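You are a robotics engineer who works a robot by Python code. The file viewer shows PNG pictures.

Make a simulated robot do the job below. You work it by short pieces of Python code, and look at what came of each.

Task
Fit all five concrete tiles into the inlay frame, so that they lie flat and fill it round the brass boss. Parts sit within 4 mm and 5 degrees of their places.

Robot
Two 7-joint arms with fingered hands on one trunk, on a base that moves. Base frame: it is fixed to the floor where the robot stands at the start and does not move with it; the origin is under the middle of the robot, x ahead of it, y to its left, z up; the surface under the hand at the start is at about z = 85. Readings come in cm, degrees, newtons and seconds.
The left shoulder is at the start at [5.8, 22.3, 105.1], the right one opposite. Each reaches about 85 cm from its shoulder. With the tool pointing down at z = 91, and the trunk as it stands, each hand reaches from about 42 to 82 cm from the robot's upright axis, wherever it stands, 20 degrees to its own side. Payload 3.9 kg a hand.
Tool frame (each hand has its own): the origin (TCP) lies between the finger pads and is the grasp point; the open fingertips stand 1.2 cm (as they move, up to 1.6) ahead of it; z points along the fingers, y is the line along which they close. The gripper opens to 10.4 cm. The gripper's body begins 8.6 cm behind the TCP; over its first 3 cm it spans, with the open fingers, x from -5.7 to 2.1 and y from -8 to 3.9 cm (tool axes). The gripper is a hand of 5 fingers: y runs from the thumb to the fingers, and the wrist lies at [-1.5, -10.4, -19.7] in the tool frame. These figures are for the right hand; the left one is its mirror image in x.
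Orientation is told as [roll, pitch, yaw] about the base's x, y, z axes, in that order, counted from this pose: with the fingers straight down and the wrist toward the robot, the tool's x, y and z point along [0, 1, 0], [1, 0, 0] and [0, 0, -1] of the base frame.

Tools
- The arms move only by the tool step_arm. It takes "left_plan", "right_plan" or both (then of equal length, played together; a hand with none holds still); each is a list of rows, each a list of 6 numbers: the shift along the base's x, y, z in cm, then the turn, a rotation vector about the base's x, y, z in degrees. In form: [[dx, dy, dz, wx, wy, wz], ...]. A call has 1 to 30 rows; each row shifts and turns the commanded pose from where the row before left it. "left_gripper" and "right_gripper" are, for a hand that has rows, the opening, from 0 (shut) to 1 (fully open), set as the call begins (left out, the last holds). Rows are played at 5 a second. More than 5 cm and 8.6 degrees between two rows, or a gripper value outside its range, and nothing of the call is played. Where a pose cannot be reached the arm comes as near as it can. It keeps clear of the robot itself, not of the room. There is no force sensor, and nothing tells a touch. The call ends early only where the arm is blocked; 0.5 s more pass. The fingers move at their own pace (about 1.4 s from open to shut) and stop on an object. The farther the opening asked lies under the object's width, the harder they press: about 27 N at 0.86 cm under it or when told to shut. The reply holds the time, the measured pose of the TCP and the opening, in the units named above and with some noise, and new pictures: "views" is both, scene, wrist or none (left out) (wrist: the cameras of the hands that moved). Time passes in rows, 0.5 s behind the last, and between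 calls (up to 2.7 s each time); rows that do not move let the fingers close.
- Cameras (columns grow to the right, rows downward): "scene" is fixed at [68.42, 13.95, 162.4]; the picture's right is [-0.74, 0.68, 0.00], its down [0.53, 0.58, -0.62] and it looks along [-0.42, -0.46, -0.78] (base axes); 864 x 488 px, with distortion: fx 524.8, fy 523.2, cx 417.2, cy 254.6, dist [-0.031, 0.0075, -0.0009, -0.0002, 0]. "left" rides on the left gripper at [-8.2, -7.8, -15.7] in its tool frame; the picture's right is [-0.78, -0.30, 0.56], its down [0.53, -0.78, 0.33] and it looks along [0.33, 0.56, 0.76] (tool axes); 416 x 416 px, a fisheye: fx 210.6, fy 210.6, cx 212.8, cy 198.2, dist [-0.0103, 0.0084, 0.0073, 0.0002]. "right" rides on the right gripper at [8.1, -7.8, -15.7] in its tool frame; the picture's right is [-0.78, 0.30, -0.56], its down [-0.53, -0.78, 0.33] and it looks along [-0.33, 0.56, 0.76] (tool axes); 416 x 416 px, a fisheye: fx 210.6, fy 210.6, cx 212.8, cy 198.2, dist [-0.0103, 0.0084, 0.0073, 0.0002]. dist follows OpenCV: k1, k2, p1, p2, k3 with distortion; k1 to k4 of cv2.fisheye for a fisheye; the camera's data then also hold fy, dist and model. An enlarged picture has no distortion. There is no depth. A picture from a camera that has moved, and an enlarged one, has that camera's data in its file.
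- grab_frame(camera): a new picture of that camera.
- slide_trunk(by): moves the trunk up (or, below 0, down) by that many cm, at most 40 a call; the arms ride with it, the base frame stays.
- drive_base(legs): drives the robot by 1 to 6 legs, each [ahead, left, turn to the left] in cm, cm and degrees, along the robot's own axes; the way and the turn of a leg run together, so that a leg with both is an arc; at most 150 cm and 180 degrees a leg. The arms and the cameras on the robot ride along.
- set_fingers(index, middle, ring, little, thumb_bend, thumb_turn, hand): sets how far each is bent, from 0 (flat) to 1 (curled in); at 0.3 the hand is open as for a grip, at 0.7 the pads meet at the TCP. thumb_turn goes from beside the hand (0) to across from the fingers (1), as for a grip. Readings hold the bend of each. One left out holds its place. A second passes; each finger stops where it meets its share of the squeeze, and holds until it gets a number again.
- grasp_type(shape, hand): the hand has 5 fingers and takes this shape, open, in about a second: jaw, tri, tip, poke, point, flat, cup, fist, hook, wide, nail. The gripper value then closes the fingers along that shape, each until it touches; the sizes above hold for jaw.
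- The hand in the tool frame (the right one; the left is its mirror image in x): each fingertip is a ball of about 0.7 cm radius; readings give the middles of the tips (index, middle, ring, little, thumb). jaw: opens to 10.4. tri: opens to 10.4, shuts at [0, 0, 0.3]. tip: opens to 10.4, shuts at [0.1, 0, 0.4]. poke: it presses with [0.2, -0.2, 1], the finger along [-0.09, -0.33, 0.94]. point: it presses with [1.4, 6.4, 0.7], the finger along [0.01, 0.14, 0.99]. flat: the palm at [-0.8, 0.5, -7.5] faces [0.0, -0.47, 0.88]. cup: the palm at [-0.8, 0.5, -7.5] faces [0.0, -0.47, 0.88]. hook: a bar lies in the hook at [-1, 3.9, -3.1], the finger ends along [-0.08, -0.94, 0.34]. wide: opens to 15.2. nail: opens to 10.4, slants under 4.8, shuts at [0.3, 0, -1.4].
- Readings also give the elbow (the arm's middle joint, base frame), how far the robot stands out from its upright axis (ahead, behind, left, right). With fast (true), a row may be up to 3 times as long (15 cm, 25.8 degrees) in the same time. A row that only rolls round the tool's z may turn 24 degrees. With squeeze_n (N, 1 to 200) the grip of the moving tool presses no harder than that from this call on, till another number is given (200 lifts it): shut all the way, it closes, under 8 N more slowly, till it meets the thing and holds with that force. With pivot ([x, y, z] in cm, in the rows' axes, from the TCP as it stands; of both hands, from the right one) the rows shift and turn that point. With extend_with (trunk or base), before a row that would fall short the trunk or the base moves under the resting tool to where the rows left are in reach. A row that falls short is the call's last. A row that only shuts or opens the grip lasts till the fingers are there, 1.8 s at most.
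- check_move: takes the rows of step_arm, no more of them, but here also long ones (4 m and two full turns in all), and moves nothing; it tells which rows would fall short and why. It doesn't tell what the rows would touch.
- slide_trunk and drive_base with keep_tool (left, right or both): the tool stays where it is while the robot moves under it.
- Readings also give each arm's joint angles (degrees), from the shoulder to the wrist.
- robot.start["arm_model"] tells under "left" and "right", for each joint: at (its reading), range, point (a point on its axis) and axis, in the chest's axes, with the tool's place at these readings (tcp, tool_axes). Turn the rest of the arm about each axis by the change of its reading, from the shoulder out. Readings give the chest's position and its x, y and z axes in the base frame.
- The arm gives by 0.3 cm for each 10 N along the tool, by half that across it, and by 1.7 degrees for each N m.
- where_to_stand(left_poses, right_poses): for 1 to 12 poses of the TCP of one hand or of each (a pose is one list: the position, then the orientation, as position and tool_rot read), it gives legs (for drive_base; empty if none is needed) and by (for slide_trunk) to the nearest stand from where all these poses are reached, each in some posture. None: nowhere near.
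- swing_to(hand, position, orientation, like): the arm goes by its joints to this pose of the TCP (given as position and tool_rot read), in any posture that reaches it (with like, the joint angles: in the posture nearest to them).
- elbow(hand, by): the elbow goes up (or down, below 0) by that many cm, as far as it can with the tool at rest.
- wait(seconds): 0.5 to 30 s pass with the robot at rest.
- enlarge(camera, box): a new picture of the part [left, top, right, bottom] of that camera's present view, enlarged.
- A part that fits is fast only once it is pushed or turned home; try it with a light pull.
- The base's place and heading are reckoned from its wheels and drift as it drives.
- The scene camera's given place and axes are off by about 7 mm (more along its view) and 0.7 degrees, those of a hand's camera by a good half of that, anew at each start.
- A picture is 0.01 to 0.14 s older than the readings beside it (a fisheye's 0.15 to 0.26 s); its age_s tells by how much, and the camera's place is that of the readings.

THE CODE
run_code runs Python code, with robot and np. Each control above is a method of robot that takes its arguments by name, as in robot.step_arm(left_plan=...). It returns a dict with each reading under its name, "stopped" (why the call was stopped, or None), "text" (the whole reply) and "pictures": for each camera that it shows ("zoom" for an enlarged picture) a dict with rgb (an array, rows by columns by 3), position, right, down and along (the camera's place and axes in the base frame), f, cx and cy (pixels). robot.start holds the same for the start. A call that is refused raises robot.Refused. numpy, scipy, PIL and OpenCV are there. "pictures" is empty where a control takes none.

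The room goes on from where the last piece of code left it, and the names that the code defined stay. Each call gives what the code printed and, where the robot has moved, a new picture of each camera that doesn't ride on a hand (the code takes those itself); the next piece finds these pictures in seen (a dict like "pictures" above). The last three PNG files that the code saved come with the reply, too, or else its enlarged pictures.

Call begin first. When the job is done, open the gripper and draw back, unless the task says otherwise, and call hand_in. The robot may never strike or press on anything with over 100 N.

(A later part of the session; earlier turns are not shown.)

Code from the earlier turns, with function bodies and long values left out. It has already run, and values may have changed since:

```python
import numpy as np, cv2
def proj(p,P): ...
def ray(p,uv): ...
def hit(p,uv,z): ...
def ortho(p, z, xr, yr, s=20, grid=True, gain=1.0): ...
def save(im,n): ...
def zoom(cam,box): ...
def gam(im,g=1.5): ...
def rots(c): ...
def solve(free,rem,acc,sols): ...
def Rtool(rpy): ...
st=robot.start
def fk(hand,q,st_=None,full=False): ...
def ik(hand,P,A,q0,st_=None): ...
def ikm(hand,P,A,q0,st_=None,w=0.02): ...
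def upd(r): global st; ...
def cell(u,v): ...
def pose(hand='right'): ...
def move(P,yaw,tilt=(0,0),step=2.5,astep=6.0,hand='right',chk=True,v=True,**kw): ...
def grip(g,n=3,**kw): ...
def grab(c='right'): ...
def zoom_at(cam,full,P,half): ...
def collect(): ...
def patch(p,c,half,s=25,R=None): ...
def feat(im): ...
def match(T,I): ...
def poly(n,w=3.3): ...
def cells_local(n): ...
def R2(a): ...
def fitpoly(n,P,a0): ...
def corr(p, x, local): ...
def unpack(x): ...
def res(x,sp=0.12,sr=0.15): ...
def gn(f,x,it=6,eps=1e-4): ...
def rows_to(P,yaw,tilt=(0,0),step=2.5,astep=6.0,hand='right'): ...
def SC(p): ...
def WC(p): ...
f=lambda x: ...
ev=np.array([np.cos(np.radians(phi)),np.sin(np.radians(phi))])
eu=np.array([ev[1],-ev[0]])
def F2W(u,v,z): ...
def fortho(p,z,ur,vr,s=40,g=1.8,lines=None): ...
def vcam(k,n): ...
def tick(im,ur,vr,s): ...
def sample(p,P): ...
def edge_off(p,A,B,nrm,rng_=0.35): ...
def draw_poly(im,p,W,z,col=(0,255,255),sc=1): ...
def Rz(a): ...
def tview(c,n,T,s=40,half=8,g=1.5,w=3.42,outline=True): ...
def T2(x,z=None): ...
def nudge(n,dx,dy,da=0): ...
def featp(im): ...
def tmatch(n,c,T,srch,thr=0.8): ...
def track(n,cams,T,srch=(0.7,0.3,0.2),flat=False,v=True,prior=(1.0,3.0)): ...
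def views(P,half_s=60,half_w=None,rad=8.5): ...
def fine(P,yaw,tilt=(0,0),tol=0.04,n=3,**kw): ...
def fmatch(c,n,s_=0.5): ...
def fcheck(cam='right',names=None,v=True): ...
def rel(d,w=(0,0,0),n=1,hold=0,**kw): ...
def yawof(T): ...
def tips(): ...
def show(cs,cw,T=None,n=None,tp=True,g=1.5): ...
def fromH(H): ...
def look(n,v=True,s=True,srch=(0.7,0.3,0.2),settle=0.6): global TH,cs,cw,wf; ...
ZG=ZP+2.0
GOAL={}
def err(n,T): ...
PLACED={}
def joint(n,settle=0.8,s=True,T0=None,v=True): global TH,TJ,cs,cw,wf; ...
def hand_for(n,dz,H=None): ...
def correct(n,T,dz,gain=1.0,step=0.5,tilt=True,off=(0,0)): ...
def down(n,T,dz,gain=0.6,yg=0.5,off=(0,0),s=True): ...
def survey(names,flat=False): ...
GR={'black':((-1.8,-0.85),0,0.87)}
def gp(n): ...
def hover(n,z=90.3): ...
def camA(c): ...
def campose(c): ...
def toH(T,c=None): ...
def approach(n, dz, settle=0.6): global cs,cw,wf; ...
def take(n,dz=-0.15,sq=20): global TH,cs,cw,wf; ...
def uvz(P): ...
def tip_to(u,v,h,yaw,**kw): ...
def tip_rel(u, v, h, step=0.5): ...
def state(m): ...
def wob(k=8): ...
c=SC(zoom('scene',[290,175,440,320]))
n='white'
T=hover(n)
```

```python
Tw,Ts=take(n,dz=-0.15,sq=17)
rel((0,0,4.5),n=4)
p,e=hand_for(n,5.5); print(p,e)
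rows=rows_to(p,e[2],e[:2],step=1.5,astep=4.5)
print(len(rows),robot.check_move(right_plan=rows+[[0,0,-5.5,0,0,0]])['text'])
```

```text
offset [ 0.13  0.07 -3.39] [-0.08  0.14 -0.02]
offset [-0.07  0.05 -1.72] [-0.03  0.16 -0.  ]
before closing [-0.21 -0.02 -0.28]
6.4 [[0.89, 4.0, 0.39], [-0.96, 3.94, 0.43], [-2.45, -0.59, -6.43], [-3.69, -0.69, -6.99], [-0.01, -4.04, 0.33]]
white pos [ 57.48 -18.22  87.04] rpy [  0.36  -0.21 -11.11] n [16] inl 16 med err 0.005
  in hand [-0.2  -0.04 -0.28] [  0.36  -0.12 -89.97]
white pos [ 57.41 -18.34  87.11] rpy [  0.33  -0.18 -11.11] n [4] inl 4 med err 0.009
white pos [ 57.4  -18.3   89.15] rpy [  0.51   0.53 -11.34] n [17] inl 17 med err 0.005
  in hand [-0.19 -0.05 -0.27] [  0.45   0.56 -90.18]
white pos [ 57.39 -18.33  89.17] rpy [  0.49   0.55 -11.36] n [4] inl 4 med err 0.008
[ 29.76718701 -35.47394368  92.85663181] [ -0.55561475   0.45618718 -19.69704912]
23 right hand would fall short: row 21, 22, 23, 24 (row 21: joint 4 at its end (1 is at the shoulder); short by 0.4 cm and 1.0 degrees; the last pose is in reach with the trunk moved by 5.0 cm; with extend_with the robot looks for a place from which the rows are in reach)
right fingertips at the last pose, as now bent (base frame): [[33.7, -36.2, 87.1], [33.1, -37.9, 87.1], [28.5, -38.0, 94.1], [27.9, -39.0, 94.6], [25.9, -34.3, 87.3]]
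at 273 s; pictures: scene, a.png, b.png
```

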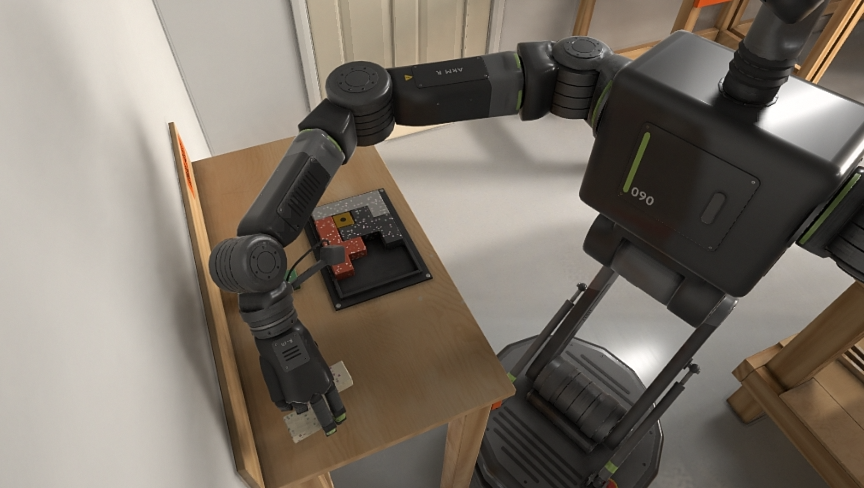

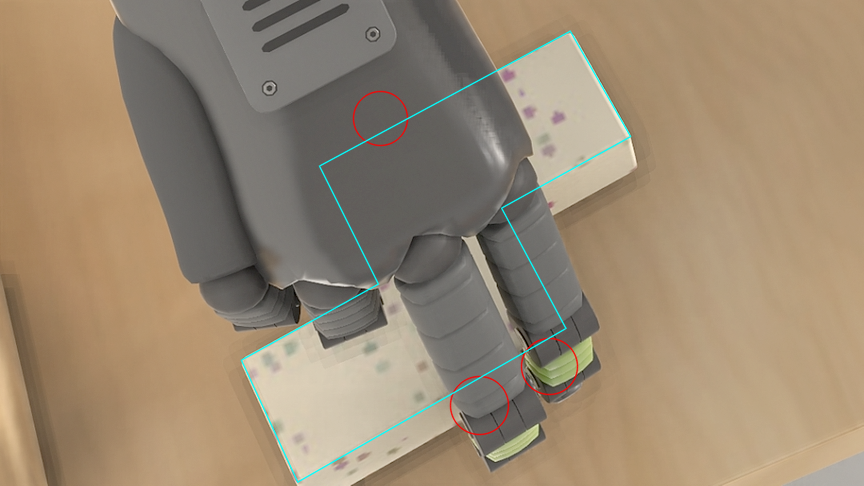

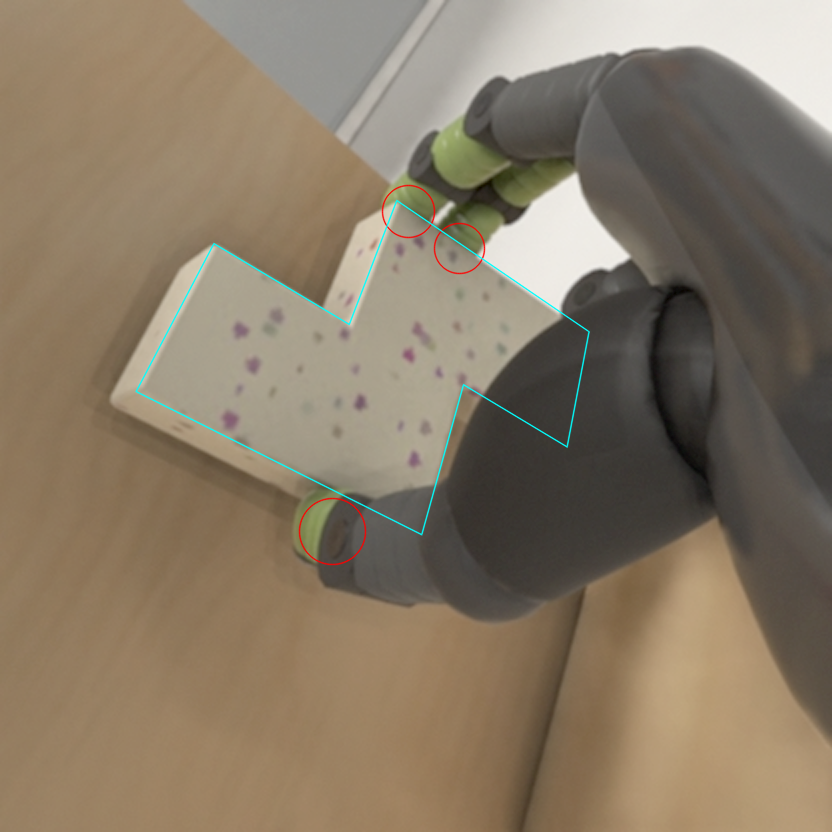

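```python
move([43,-28,93.5],25,step=1.5,astep=4.5)
r=upd(robot.slide_trunk(by=8)); print(st['right_position'],st['chest position'],st['right_joint angles'])
look(n,s=False)
p,e=hand_for(n,5.0)
rows=rows_to(p,e[2],e[:2],step=1.5,astep=4.5)
print(len(rows),robot.check_move(right_plan=rows+[[0,0,-5,0,0,0]])['text'])
move(p,e[2],e[:2],step=1.5,astep=4.5)
T=joint(n)
```

```text
at [42.89, -28.07, 93.5] [0.2, 0.0, 25.2] w 6.41 q [103.1, 75.9, -111.3, 121.4, 70.1, -45.5, 28.3]
[42.89, -28.1, 101.5] [-3.01, -0.1, 125.95] [62.9, 74.4, -68.2, 119.1, 68.5, -54.6, 22.5]
white pos [ 42.93 -28.45 101.85] rpy [  0.07  -0.52 -63.94] n [17] inl 17 med err 0.005
  in hand [-0.23 -0.08 -0.3 ] [  0.18  -0.78 -89.13]
white pos [ 42.88 -28.44 101.86] rpy [ 6.000e-02 -5.300e-01 -6.399e+01] n [10] inl 10 med err 0.004
12 every row is in reach
right fingertips at the last pose, as now bent (base frame): [[33.8, -36.1, 86.9], [33.2, -37.8, 86.9], [28.5, -37.9, 93.8], [27.9, -38.8, 94.3], [25.9, -34.1, 87.0]]
at [29.72, -35.69, 92.24] [0.4, 0.5, -21.1] w 6.47 q [41.9, 90.0, -78.7, 139.5, 20.1, -63.7, 94.2]
du 0.09 dv -0.08 dz 5.07 | tilt u -0.36 v -0.12 yaw -0.70 | bottom corners: du 0.05..0.14 dv -0.16..-0.03 dz 5.05..5.10
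    n w/s 10 10 ['s0', 's1', 's3'] out 0 sd [0.009 0.012 0.017] cam [ 0.   -0.04 -0.08 -0.02 -0.05 -0.03] inhand [-0.18 -0.1  -0.31] [  0.1  -0.6 -89.7] w 6.47
at 283 s; pictures: scene, a.png, b.png
```

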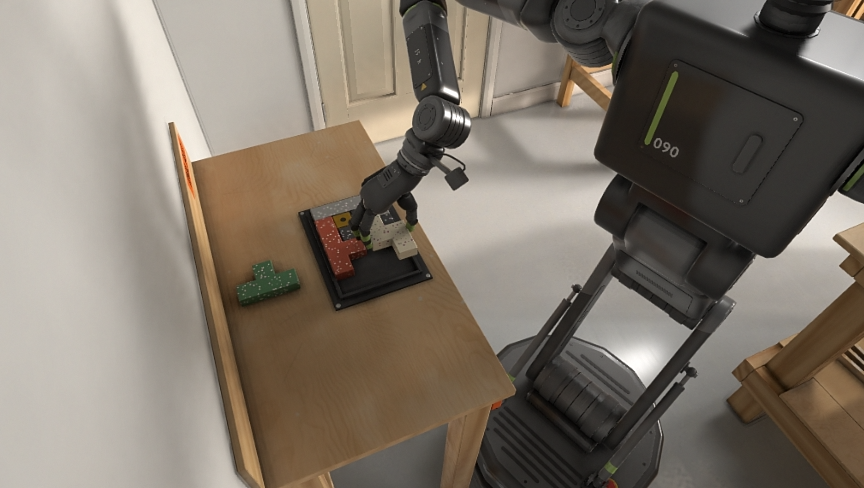

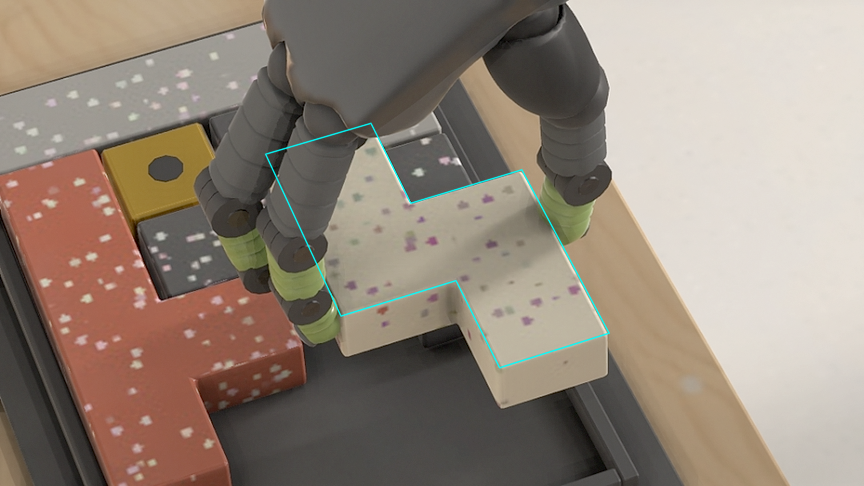

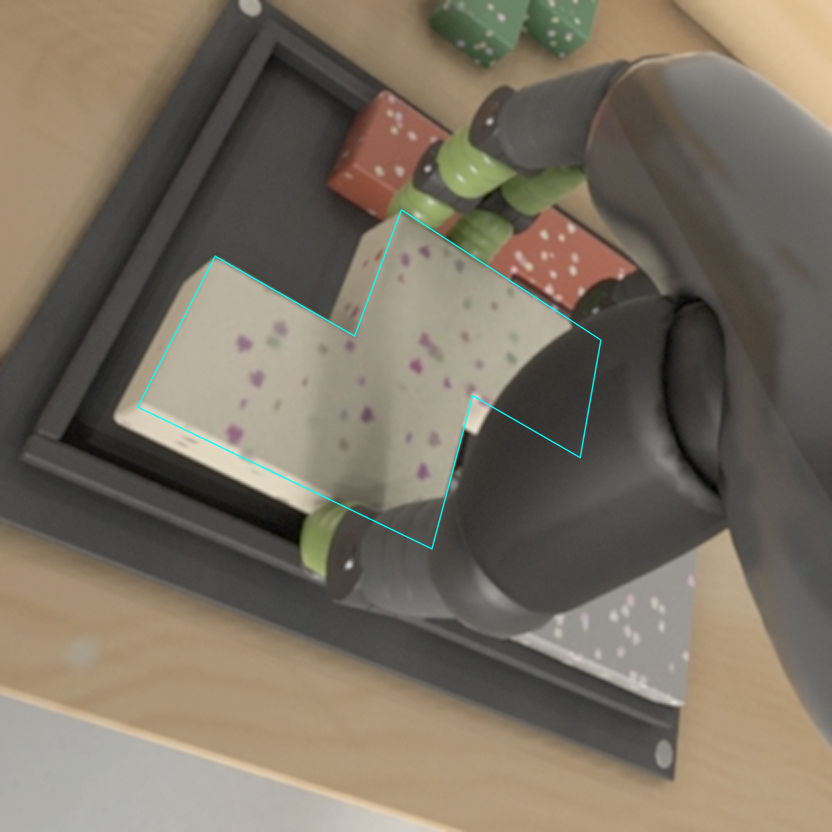

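```python
correct(n,T,2.9,off=(-0.18,0.06)); T=joint(n,s=False)
T=down(n,T,2.35,gain=0.9,yg=0.6,off=(-0.18,0.06),s=False)
def uvd(T): d=T[0][:2]-GOAL[n][:2]; return d@eu,d@ev,T[0][2]-ZG
for i in range(3):
    du,dv,dz=uvd(T)
    if du<-0.05 and abs(dv-0.06)<0.07 and abs(yawof(T)-GOAL[n][3])<0.6: break
    T=down(n,T,2.35,gain=0.8,yg=0.5,off=(-0.18,0.06),s=False)
T=down(n,T,1.3,gain=0.0,yg=0.0)
```

```text
du -0.20 dv 0.11 dz 2.93 | tilt u 0.38 v 0.34 yaw -0.52 | bottom corners: du -0.24..-0.18 dv 0.08..0.17 dz 2.90..2.97
    n w/s 11 9 ['s0', 's1', 's3'] out 0 sd [0.008 0.011 0.017] cam [-0.13  0.01  0.16 -0.08  0.   -0.12] inhand [-0.16 -0.1  -0.31] [  0.1  -0.6 -90.1] w 6.44
du -0.24 dv 0.03 dz 2.40 | tilt u 0.22 v -0.14 yaw -0.05 | bottom corners: du -0.24..-0.23 dv 0.03..0.04 dz 2.37..2.42
    n w/s 11 9 ['s0', 's1', 's3'] out 0 sd [0.008 0.011 0.017] cam [-0.   -0.04 -0.04 -0.04 -0.01  0.02] inhand [-0.16 -0.1  -0.31] [  0.2  -0.6 -90.1] w 6.44
du -0.21 dv 0.02 dz 1.28 | tilt u 0.29 v 0.20 yaw -0.43 | bottom corners: du -0.24..-0.19 dv -0.01..0.07 dz 1.26..1.31
    n w/s 11 9 ['s0', 's1', 's3'] out 0 sd [0.008 0.011 0.016] cam [ 0.05  0.05  0.03 -0.02 -0.01  0.02] inhand [-0.2  -0.1  -0.29] [  0.3  -0.4 -90.5] w 6.43
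at 289 s; pictures: scene, a.png, b.png
```

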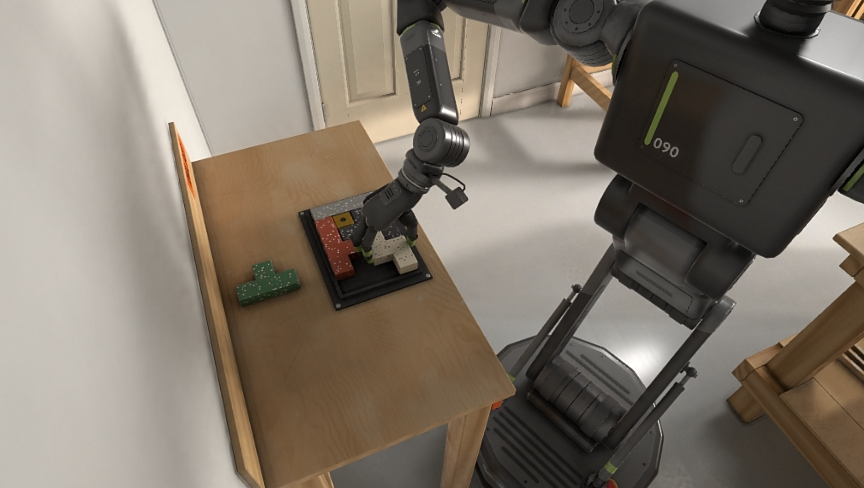

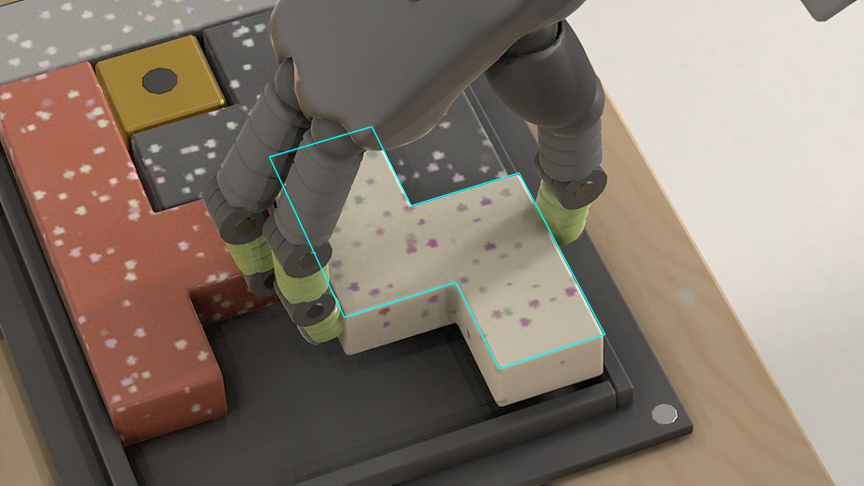

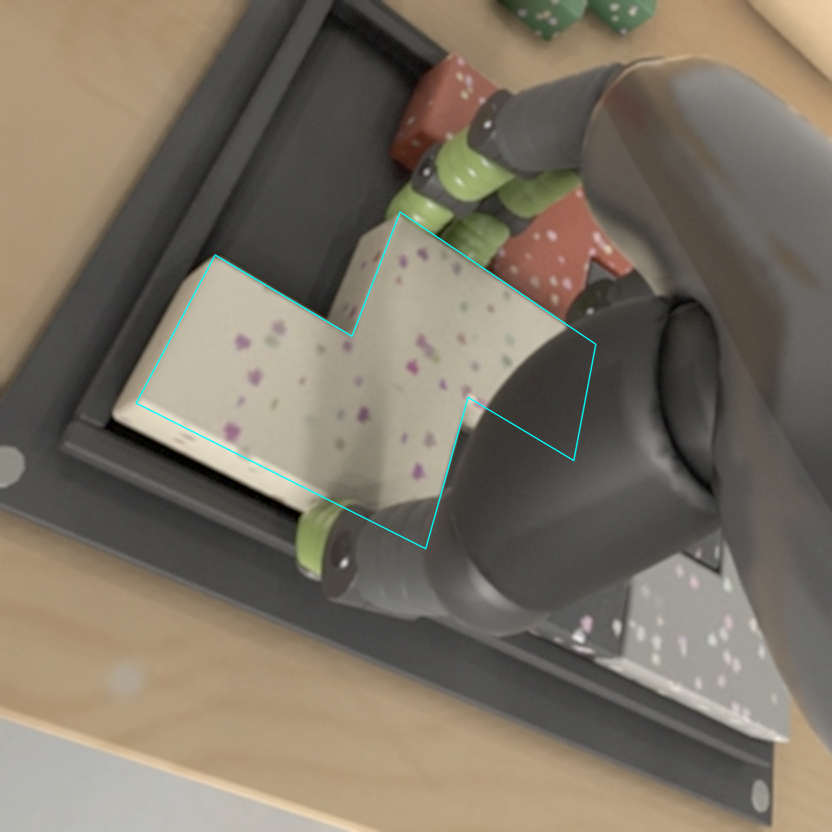

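```python
T=down(n,T,1.1,gain=1.0,yg=0.5,off=(0.03,0.02),s=False)
for i in range(2):
    du,dv,dz=uvd(T)
    if du>-0.06 and dv>-0.07: break
    T=down(n,T,1.1,gain=1.0,yg=0.4,off=(0.03,0.02),s=False)
T=down(n,T,0.45,gain=0.0,yg=0.0)
```

```text
du 0.04 dv 0.03 dz 1.05 | tilt u 0.22 v 0.18 yaw -0.45 | bottom corners: du 0.00..0.06 dv -0.00..0.08 dz 1.03..1.07
    n w/s 11 9 ['s0', 's1', 's3'] out 0 sd [0.008 0.011 0.016] cam [-0.05 -0.13 -0.07 -0.    0.    0.03] inhand [-0.19 -0.1  -0.29] [  0.3  -0.4 -90.5] w 6.43
du 0.11 dv 0.01 dz 0.51 | tilt u 0.40 v 0.60 yaw 0.38 | bottom corners: du 0.07..0.11 dv -0.01..0.06 dz 0.45..0.56
    n w/s 11 9 ['s0', 's1', 's3'] out 0 sd [0.007 0.011 0.016] cam [ 0.07 -0.1  -0.01  0.03 -0.02  0.06] inhand [-0.2 -0.1 -0.3] [  0.3   0.1 -89.6] w 6.43
at 292 s; pictures: scene, a.png, b.png
```

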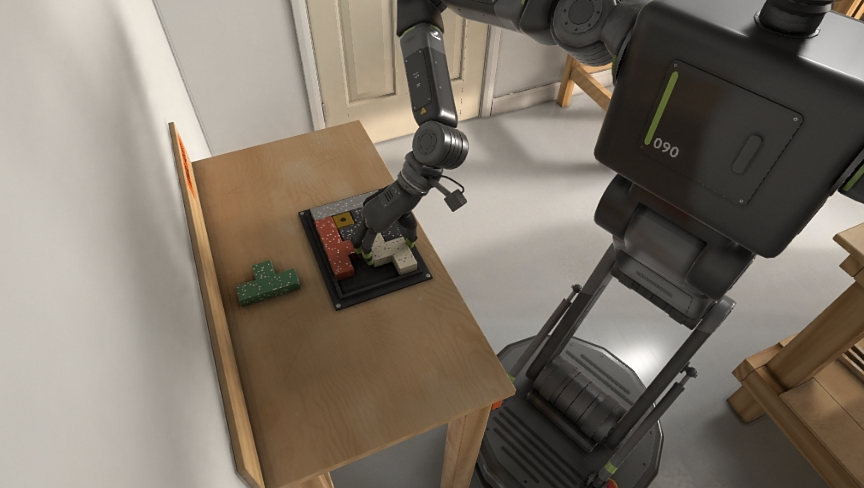

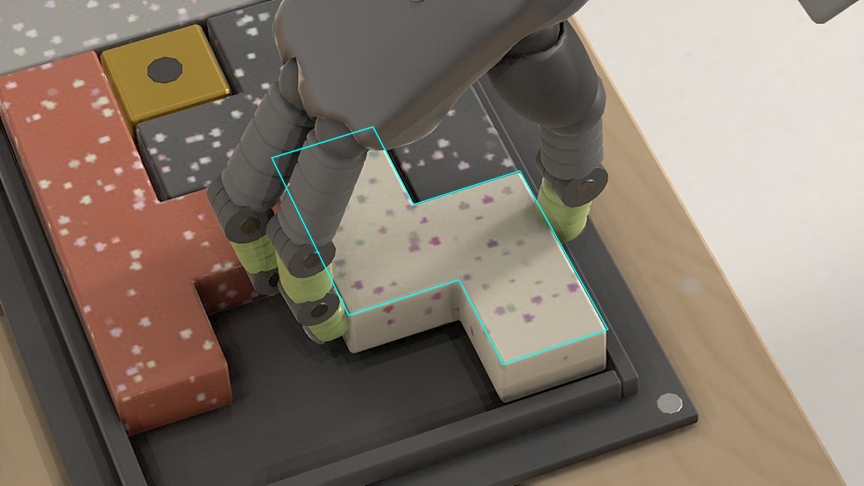

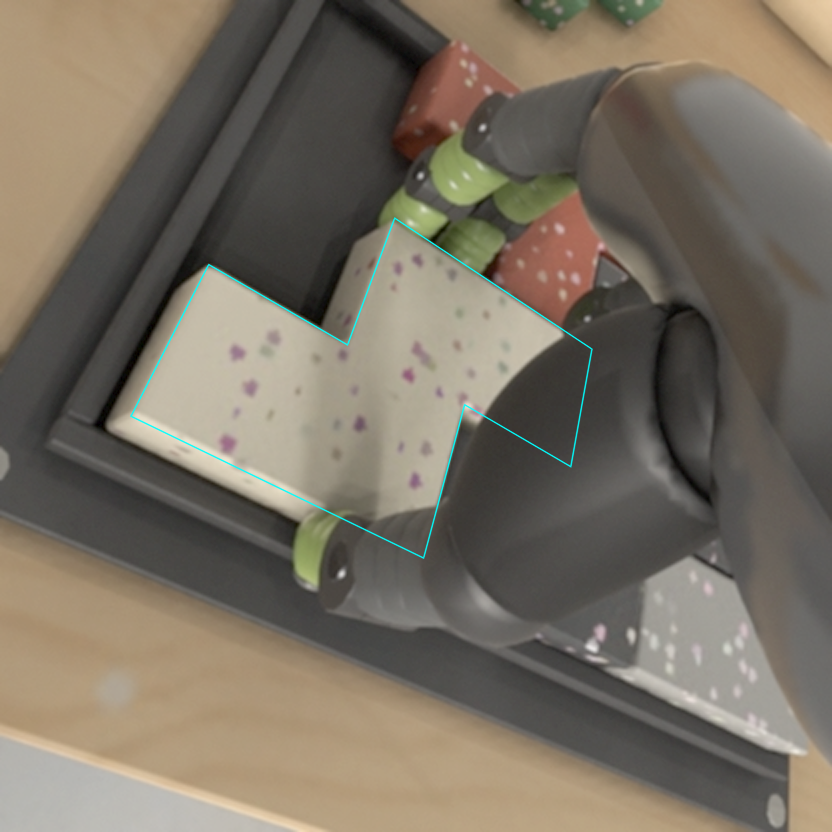

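```python
T=down(n,T,0.18,gain=0.9,yg=0.5,off=(0.08,-0.08),s=False)
grip(0.76,6); print(st['right_width'])
T=joint(n,s=False,T0=(GOAL[n][:3],Rz(GOAL[n][3])))
rel((0,0,3),n=6); rel((0,0,6),n=3)
PLACED[n]=T
move([42,-42,98],20,step=2,astep=5)
r=upd(robot.slide_trunk(by=-6))
move([46,-47,99],70,step=2,astep=5)
survey(['white','red','black','grey','green'])
c=SC(zoom('scene',[290,175,440,320])); save(fortho(c,ZG,(-14,14),(-10,10),s=36,g=1.5),'a.png')
```

```text
du 0.05 dv -0.08 dz 0.13 | tilt u -0.25 v 0.49 yaw 0.23 | bottom corners: du 0.02..0.05 dv -0.11..-0.07 dz 0.07..0.19
    n w/s 11 9 ['s0', 's1', 's3'] out 0 sd [0.007 0.011 0.016] cam [-0.01 -0.08 -0.07 -0.01  0.02  0.04] inhand [-0.19 -0.1  -0.31] [  0.3   0.2 -89.8] w 6.43
7.91
du 0.05 dv -0.10 dz 0.02 | tilt u 0.18 v 0.10 yaw 0.24 | bottom corners: du 0.03..0.06 dv -0.12..-0.08 dz 0.00..0.03
    n w/s 12 12 ['s0', 's1', 's3'] out 0 sd [0.007 0.01  0.014] cam [ 0.07 -0.03  0.07 -0.06 -0.01  0.06] inhand [-0.2  -0.03 -0.24] [  0.7  -0.3 -89.8] w 7.91
at [41.8, -42.28, 97.66] [-0.2, -0.1, 19.8] w 7.91 q [47.4, 87.5, -61.7, 106.5, 84.5, -39.7, -0.8]
at [46.05, -47.24, 98.93] [0.3, 0.2, 70.4] w 7.91 q [56.9, 65.0, -37.3, 65.8, 104.4, -93.5, -73.1]
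white du 0.04 dv -0.11 dz 0.02 | tilt u -0.00 v 0.00 yaw 0.20 | bottom corners: du 0.03..0.06 dv -0.12..-0.09 dz 0.02..0.02
red du 0.09 dv 0.07 dz 0.02 | tilt u 0.00 v 0.00 yaw -0.29 | bottom corners: du 0.07..0.10 dv 0.03..0.10 dz 0.02..0.02
black du -0.03 dv -0.03 dz 0.02 | tilt u 0.00 v 0.00 yaw -0.23 | bottom corners: du -0.05..-0.01 dv -0.06..-0.01 dz 0.02..0.02
grey du -0.02 dv -0.05 dz 0.02 | tilt u 0.00 v 0.00 yaw -0.32 | bottom corners: du -0.06..0.02 dv -0.06..-0.03 dz 0.02..0.02
green pos [ 50.03 -45.55  87.14] rpy [ -0.     0.   -20.21] n [25] inl 25 med err 0.002
at 307 s; pictures: scene, a.png
```

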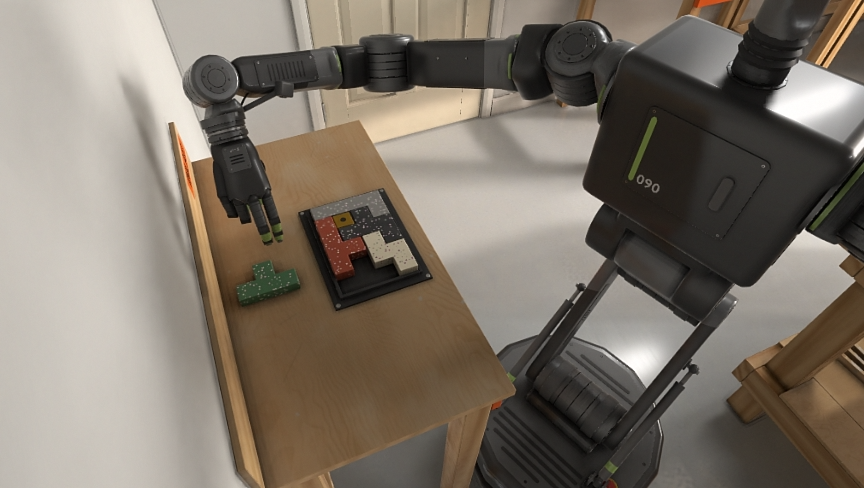

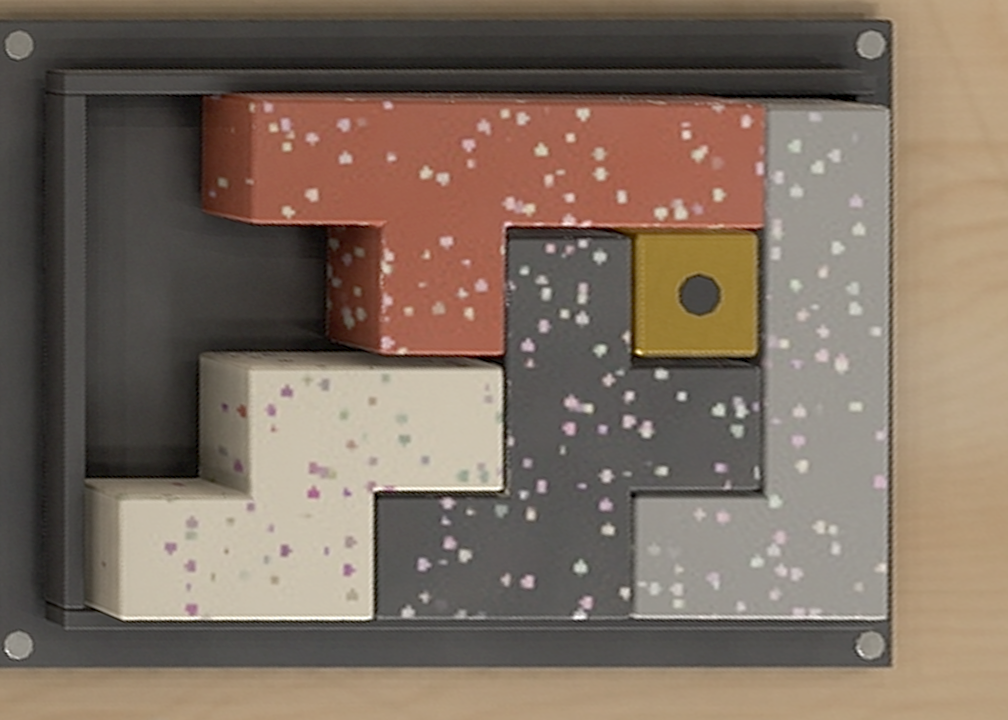

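```python
GR['green']=((0,-0.9),90,0.87)
n='green'; T=hover(n); print((tips()[:,:2]@ev).round(1))
```

```text
at [50.01, -46.55, 95.95] [-0.3, -0.1, 69.7] w 8.95 q [60.5, 57.0, -39.2, 55.3, 99.1, -92.1, -77.3]
at [49.67, -46.36, 90.36] [-0.2, -0.1, 69.7] w 8.95 q [53.9, 55.9, -38.4, 54.3, 99.3, -87.0, -81.3]
green pos [ 50.02 -45.56  87.14] rpy [ -0.     0.   -20.22] n [7] inl 7 med err 0.003
green pos [ 50.07 -45.59  87.03] rpy [ 2.300e-01  1.000e-02 -2.006e+01] n [23] inl 23 med err 0.004
[61.6 63.4 64.9 66.  62.3]
at 311 s; pictures: scene, a.png, b.png
```

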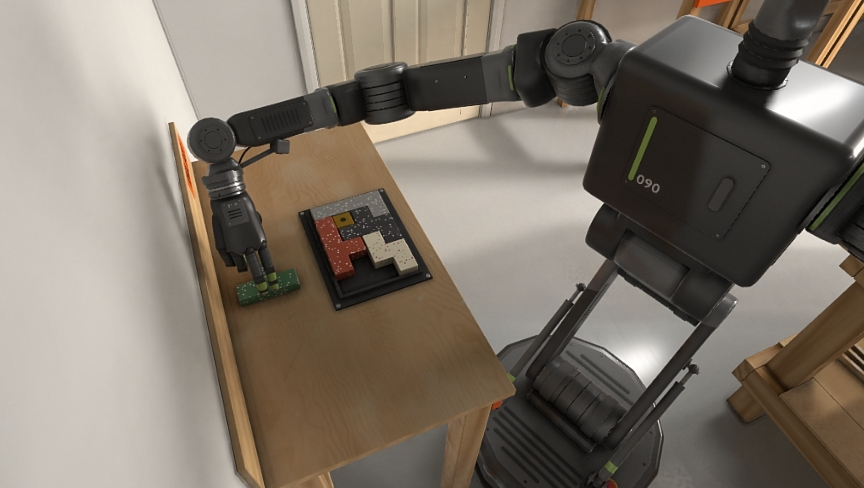

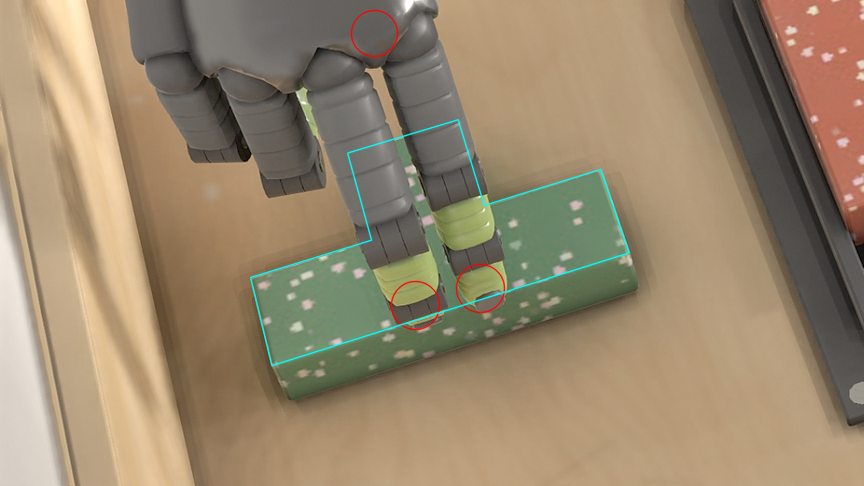

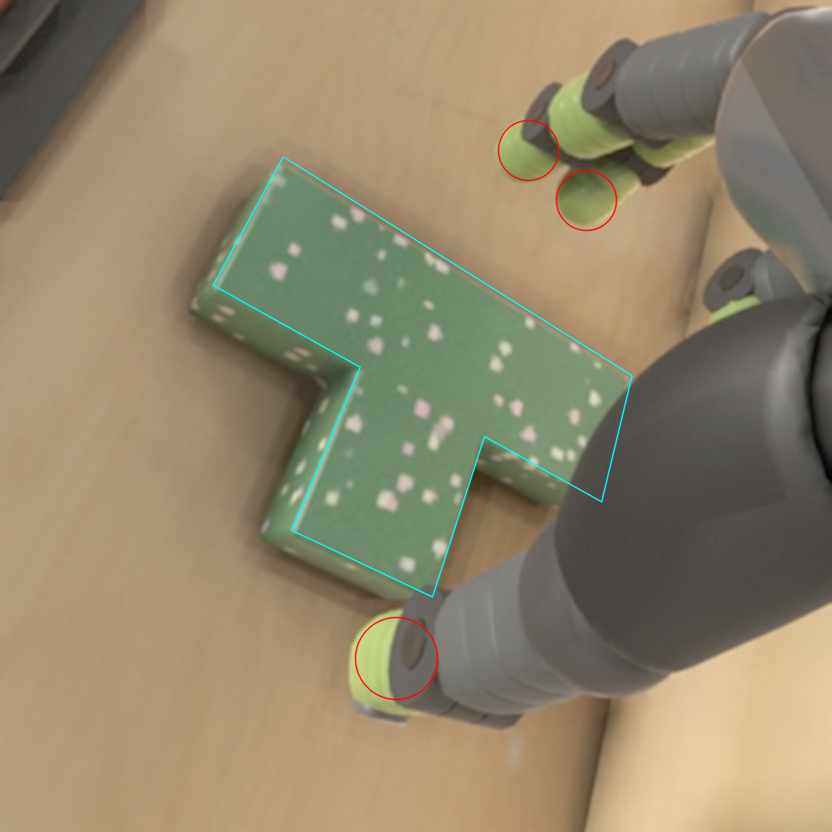

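```python
Tw,Ts=take(n,dz=0.0,sq=16)
rel((0,0,4),n=4)
p,e=hand_for(n,5.0); print(p,e)
move(p,e[2],e[:2],step=1.2,astep=4.5)
T=joint(n,s=False)
correct(n,T,2.9,off=(0,-0.03)); T=joint(n,s=False)
T=down(n,T,2.35,gain=0.9,yg=0.6,off=(-0.03,0.0))
```

```text
offset [ 0.16 -0.13 -3.28] [0.03 0.29 0.2 ]
offset [ 0.15 -0.15 -1.65] [0.07 0.19 0.16]
before closing [0.03 0.71 0.04]
6.33 [[0.97, 3.95, 0.38], [-0.94, 3.94, 0.51], [-2.46, -0.57, -6.54], [-3.67, -0.64, -7.05], [-0.04, -4.11, 0.33]]
green pos [ 50.07 -45.61  87.03] rpy [  0.12   0.05 -20.  ] n [19] inl 19 med err 0.005
  in hand [0.03 0.77 0.01] [-6.000e-02 -1.800e-01 -8.973e+01]
green pos [ 50.03 -45.58  87.09] rpy [  0.1   -0.07 -20.11] n [7] inl 7 med err 0.006
green pos [ 50.1  -45.82  89.07] rpy [ -0.07   0.39 -20.3 ] n [19] inl 19 med err 0.005
  in hand [0.03 0.78 0.03] [ -0.18   0.1  -89.95]
green pos [ 50.04 -45.73  89.04] rpy [ -0.08   0.32 -20.36] n [7] inl 7 med err 0.004
[ 35.4225835  -35.67664296  92.65549404] [-0.10303604 -0.1763377  70.07145368]
at [35.18, -35.59, 92.68] [0.0, -0.4, 70.1] w 6.33 q [24.5, 85.9, -34.2, 108.7, 115.1, -58.7, -60.4]
du -0.08 dv -0.25 dz 5.12 | tilt u 0.57 v -0.04 yaw 0.25 | bottom corners: du -0.10..-0.06 dv -0.24..-0.21 dz 5.06..5.17
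    n w/s 19 9 ['s0', 'boss'] out 0 sd [0.007 0.01  0.012] cam [ 0.02 -0.06  0.09 -0.01  0.03  0.08] inhand [0.03 0.78 0.04] [ -0.4  -0.4 -89.6] w 6.29
du -0.04 dv -0.10 dz 2.83 | tilt u 0.33 v 0.25 yaw -0.77 | bottom corners: du -0.12..0.02 dv -0.14..-0.05 dz 2.79..2.87
    n w/s 19 9 ['s0', 'boss'] out 0 sd [0.007 0.009 0.012] cam [ 0.02  0.07 -0.    0.06  0.    0.04] inhand [0.08 0.78 0.05] [ -0.1  -0.2 -90.7] w 6.38
du 0.06 dv 0.08 dz 2.31 | tilt u -0.18 v 0.12 yaw -0.04 | bottom corners: du 0.05..0.06 dv 0.08..0.08 dz 2.29..2.33
    n w/s 19 9 ['s0', 'boss'] out 0 sd [0.007 0.009 0.012] cam [ 0.03  0.05  0.12  0.06 -0.02  0.02] inhand [0.04 0.77 0.06] [ -0.   -0.3 -90. ] w 6.47
at 330 s; pictures: scene, a.png, b.png
```

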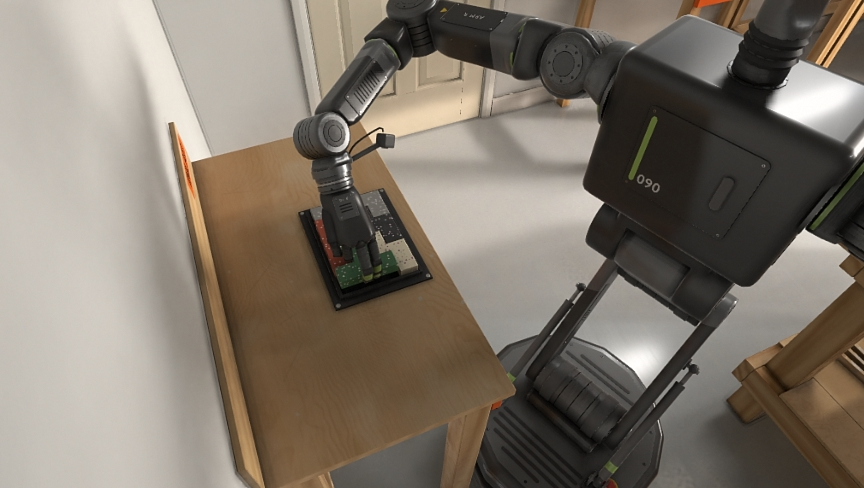

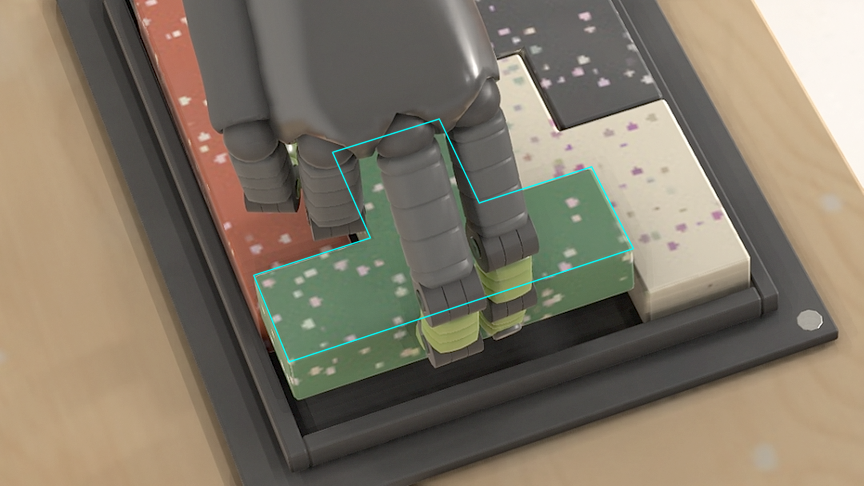

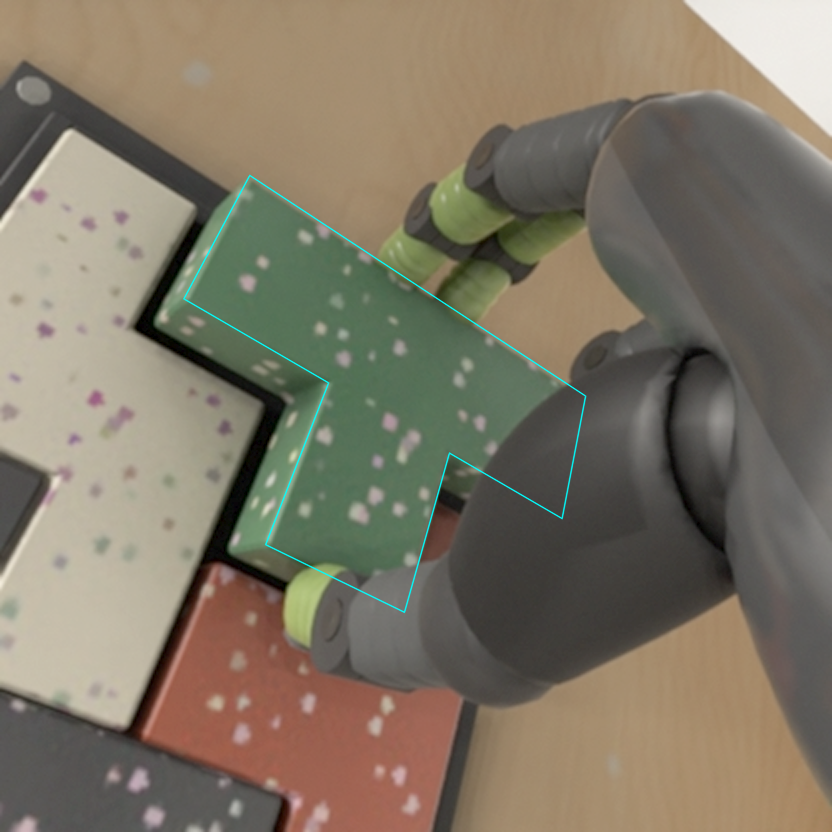

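```python
T=down(n,T,1.55,gain=0.5,yg=0.0,off=(0.03,-0.03),s=False)
if uvd(T)[2]<1.8:
    T=down(n,T,1.05,gain=0.8,yg=0.4,off=(0.1,-0.08))
```

```text
du 0.07 dv 0.03 dz 1.61 | tilt u -0.21 v 0.08 yaw -0.05 | bottom corners: du 0.06..0.07 dv 0.02..0.02 dz 1.59..1.63
    n w/s 19 9 ['s0', 'boss'] out 0 sd [0.007 0.009 0.012] cam [ 0.01 -0.03  0.1  -0.02 -0.03 -0.09] inhand [0.04 0.77 0.06] [  0.   -0.3 -90. ] w 6.47
du 0.11 dv 0.00 dz 1.14 | tilt u -0.09 v -0.30 yaw 0.78 | bottom corners: du 0.05..0.19 dv -0.04..0.06 dz 1.11..1.16
    n w/s 19 9 ['s0', 'boss'] out 0 sd [0.007 0.009 0.012] cam [-0.08 -0.03  0.05  0.19  0.08 -0.06] inhand [0.01 0.83 0.09] [ -0.4  -0.4 -89.1] w 6.54
at 333 s; pictures: scene, a.png, b.png
```

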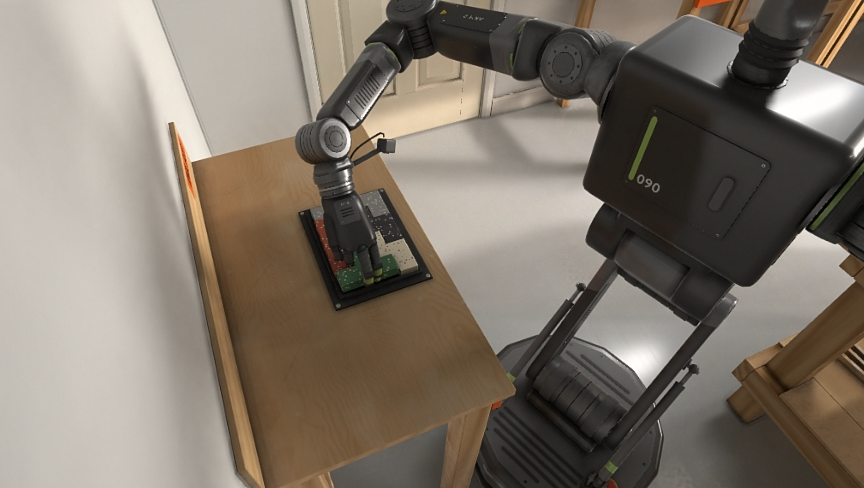

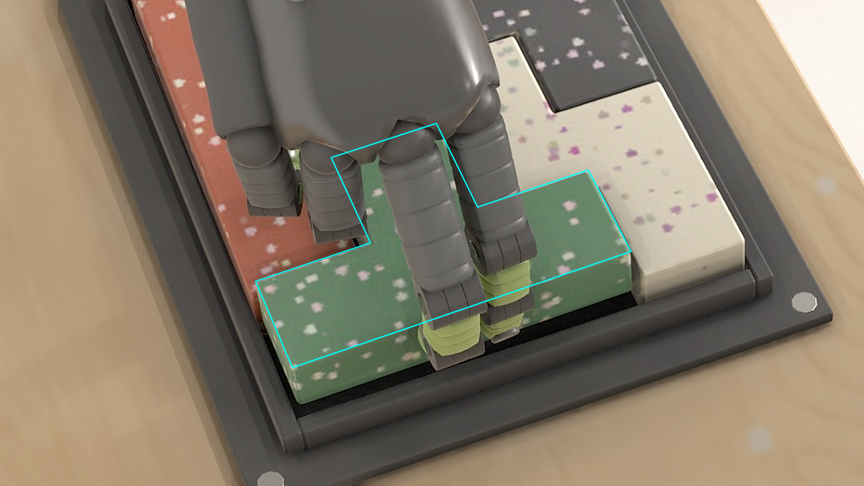

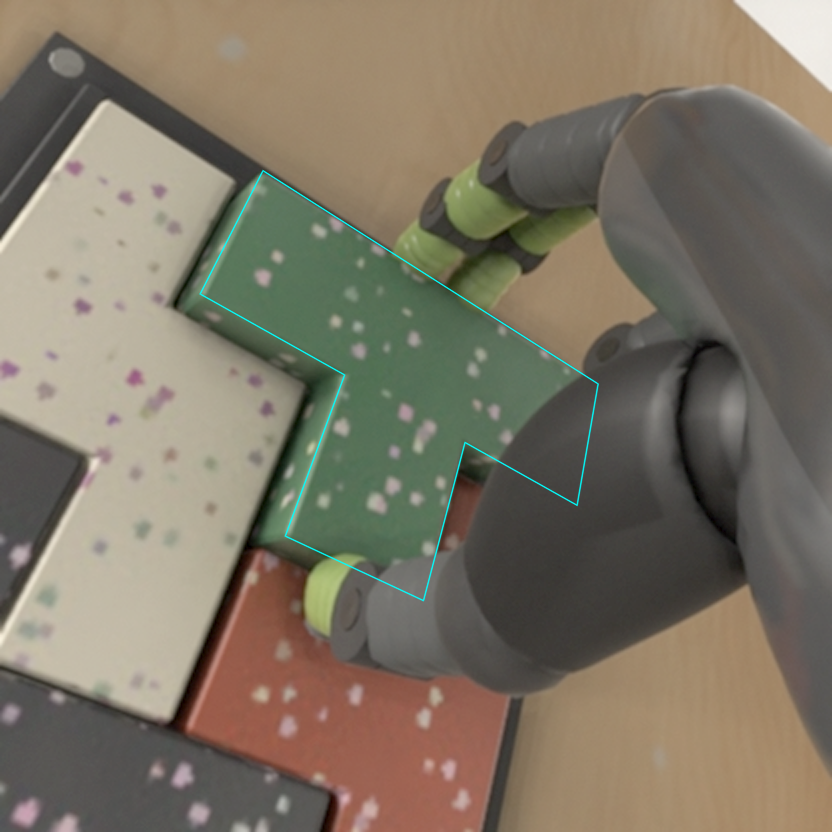

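```python
rel(np.r_[-0.08*ev,-0.03]); T=joint(n,s=False)
grip(0.79,6); print(st['right_width'])
rel((0,0,1.5),n=3)
T=joint(n,T0=(GOAL[n][:3],Rz(GOAL[n][3])))
```

```text
du 0.15 dv -0.09 dz 1.07 | tilt u -0.59 v -0.12 yaw 0.32 | bottom corners: du 0.12..0.18 dv -0.12..-0.08 dz 1.01..1.13
    n w/s 19 9 ['s0', 'boss'] out 0 sd [0.007 0.009 0.012] cam [ 0.02  0.07  0.11  0.09 -0.03 -0.07] inhand [0.01 0.79 0.08] [ -0.2   0.1 -89.6] w 6.53
8.33
du 0.18 dv -0.17 dz 0.01 | tilt u -0.03 v 0.13 yaw -0.08 | bottom corners: du 0.17..0.18 dv -0.18..-0.17 dz 0.00..0.02
    n w/s 23 9 ['s0', 'boss'] out 0 sd [0.007 0.009 0.012] cam [-0.01  0.04  0.16  0.03 -0.05 -0.02] inhand [-0.12  0.7   2.53] [  0.1  -0.5 -90. ] w 8.33
at 338 s; pictures: scene, a.png, b.png
```

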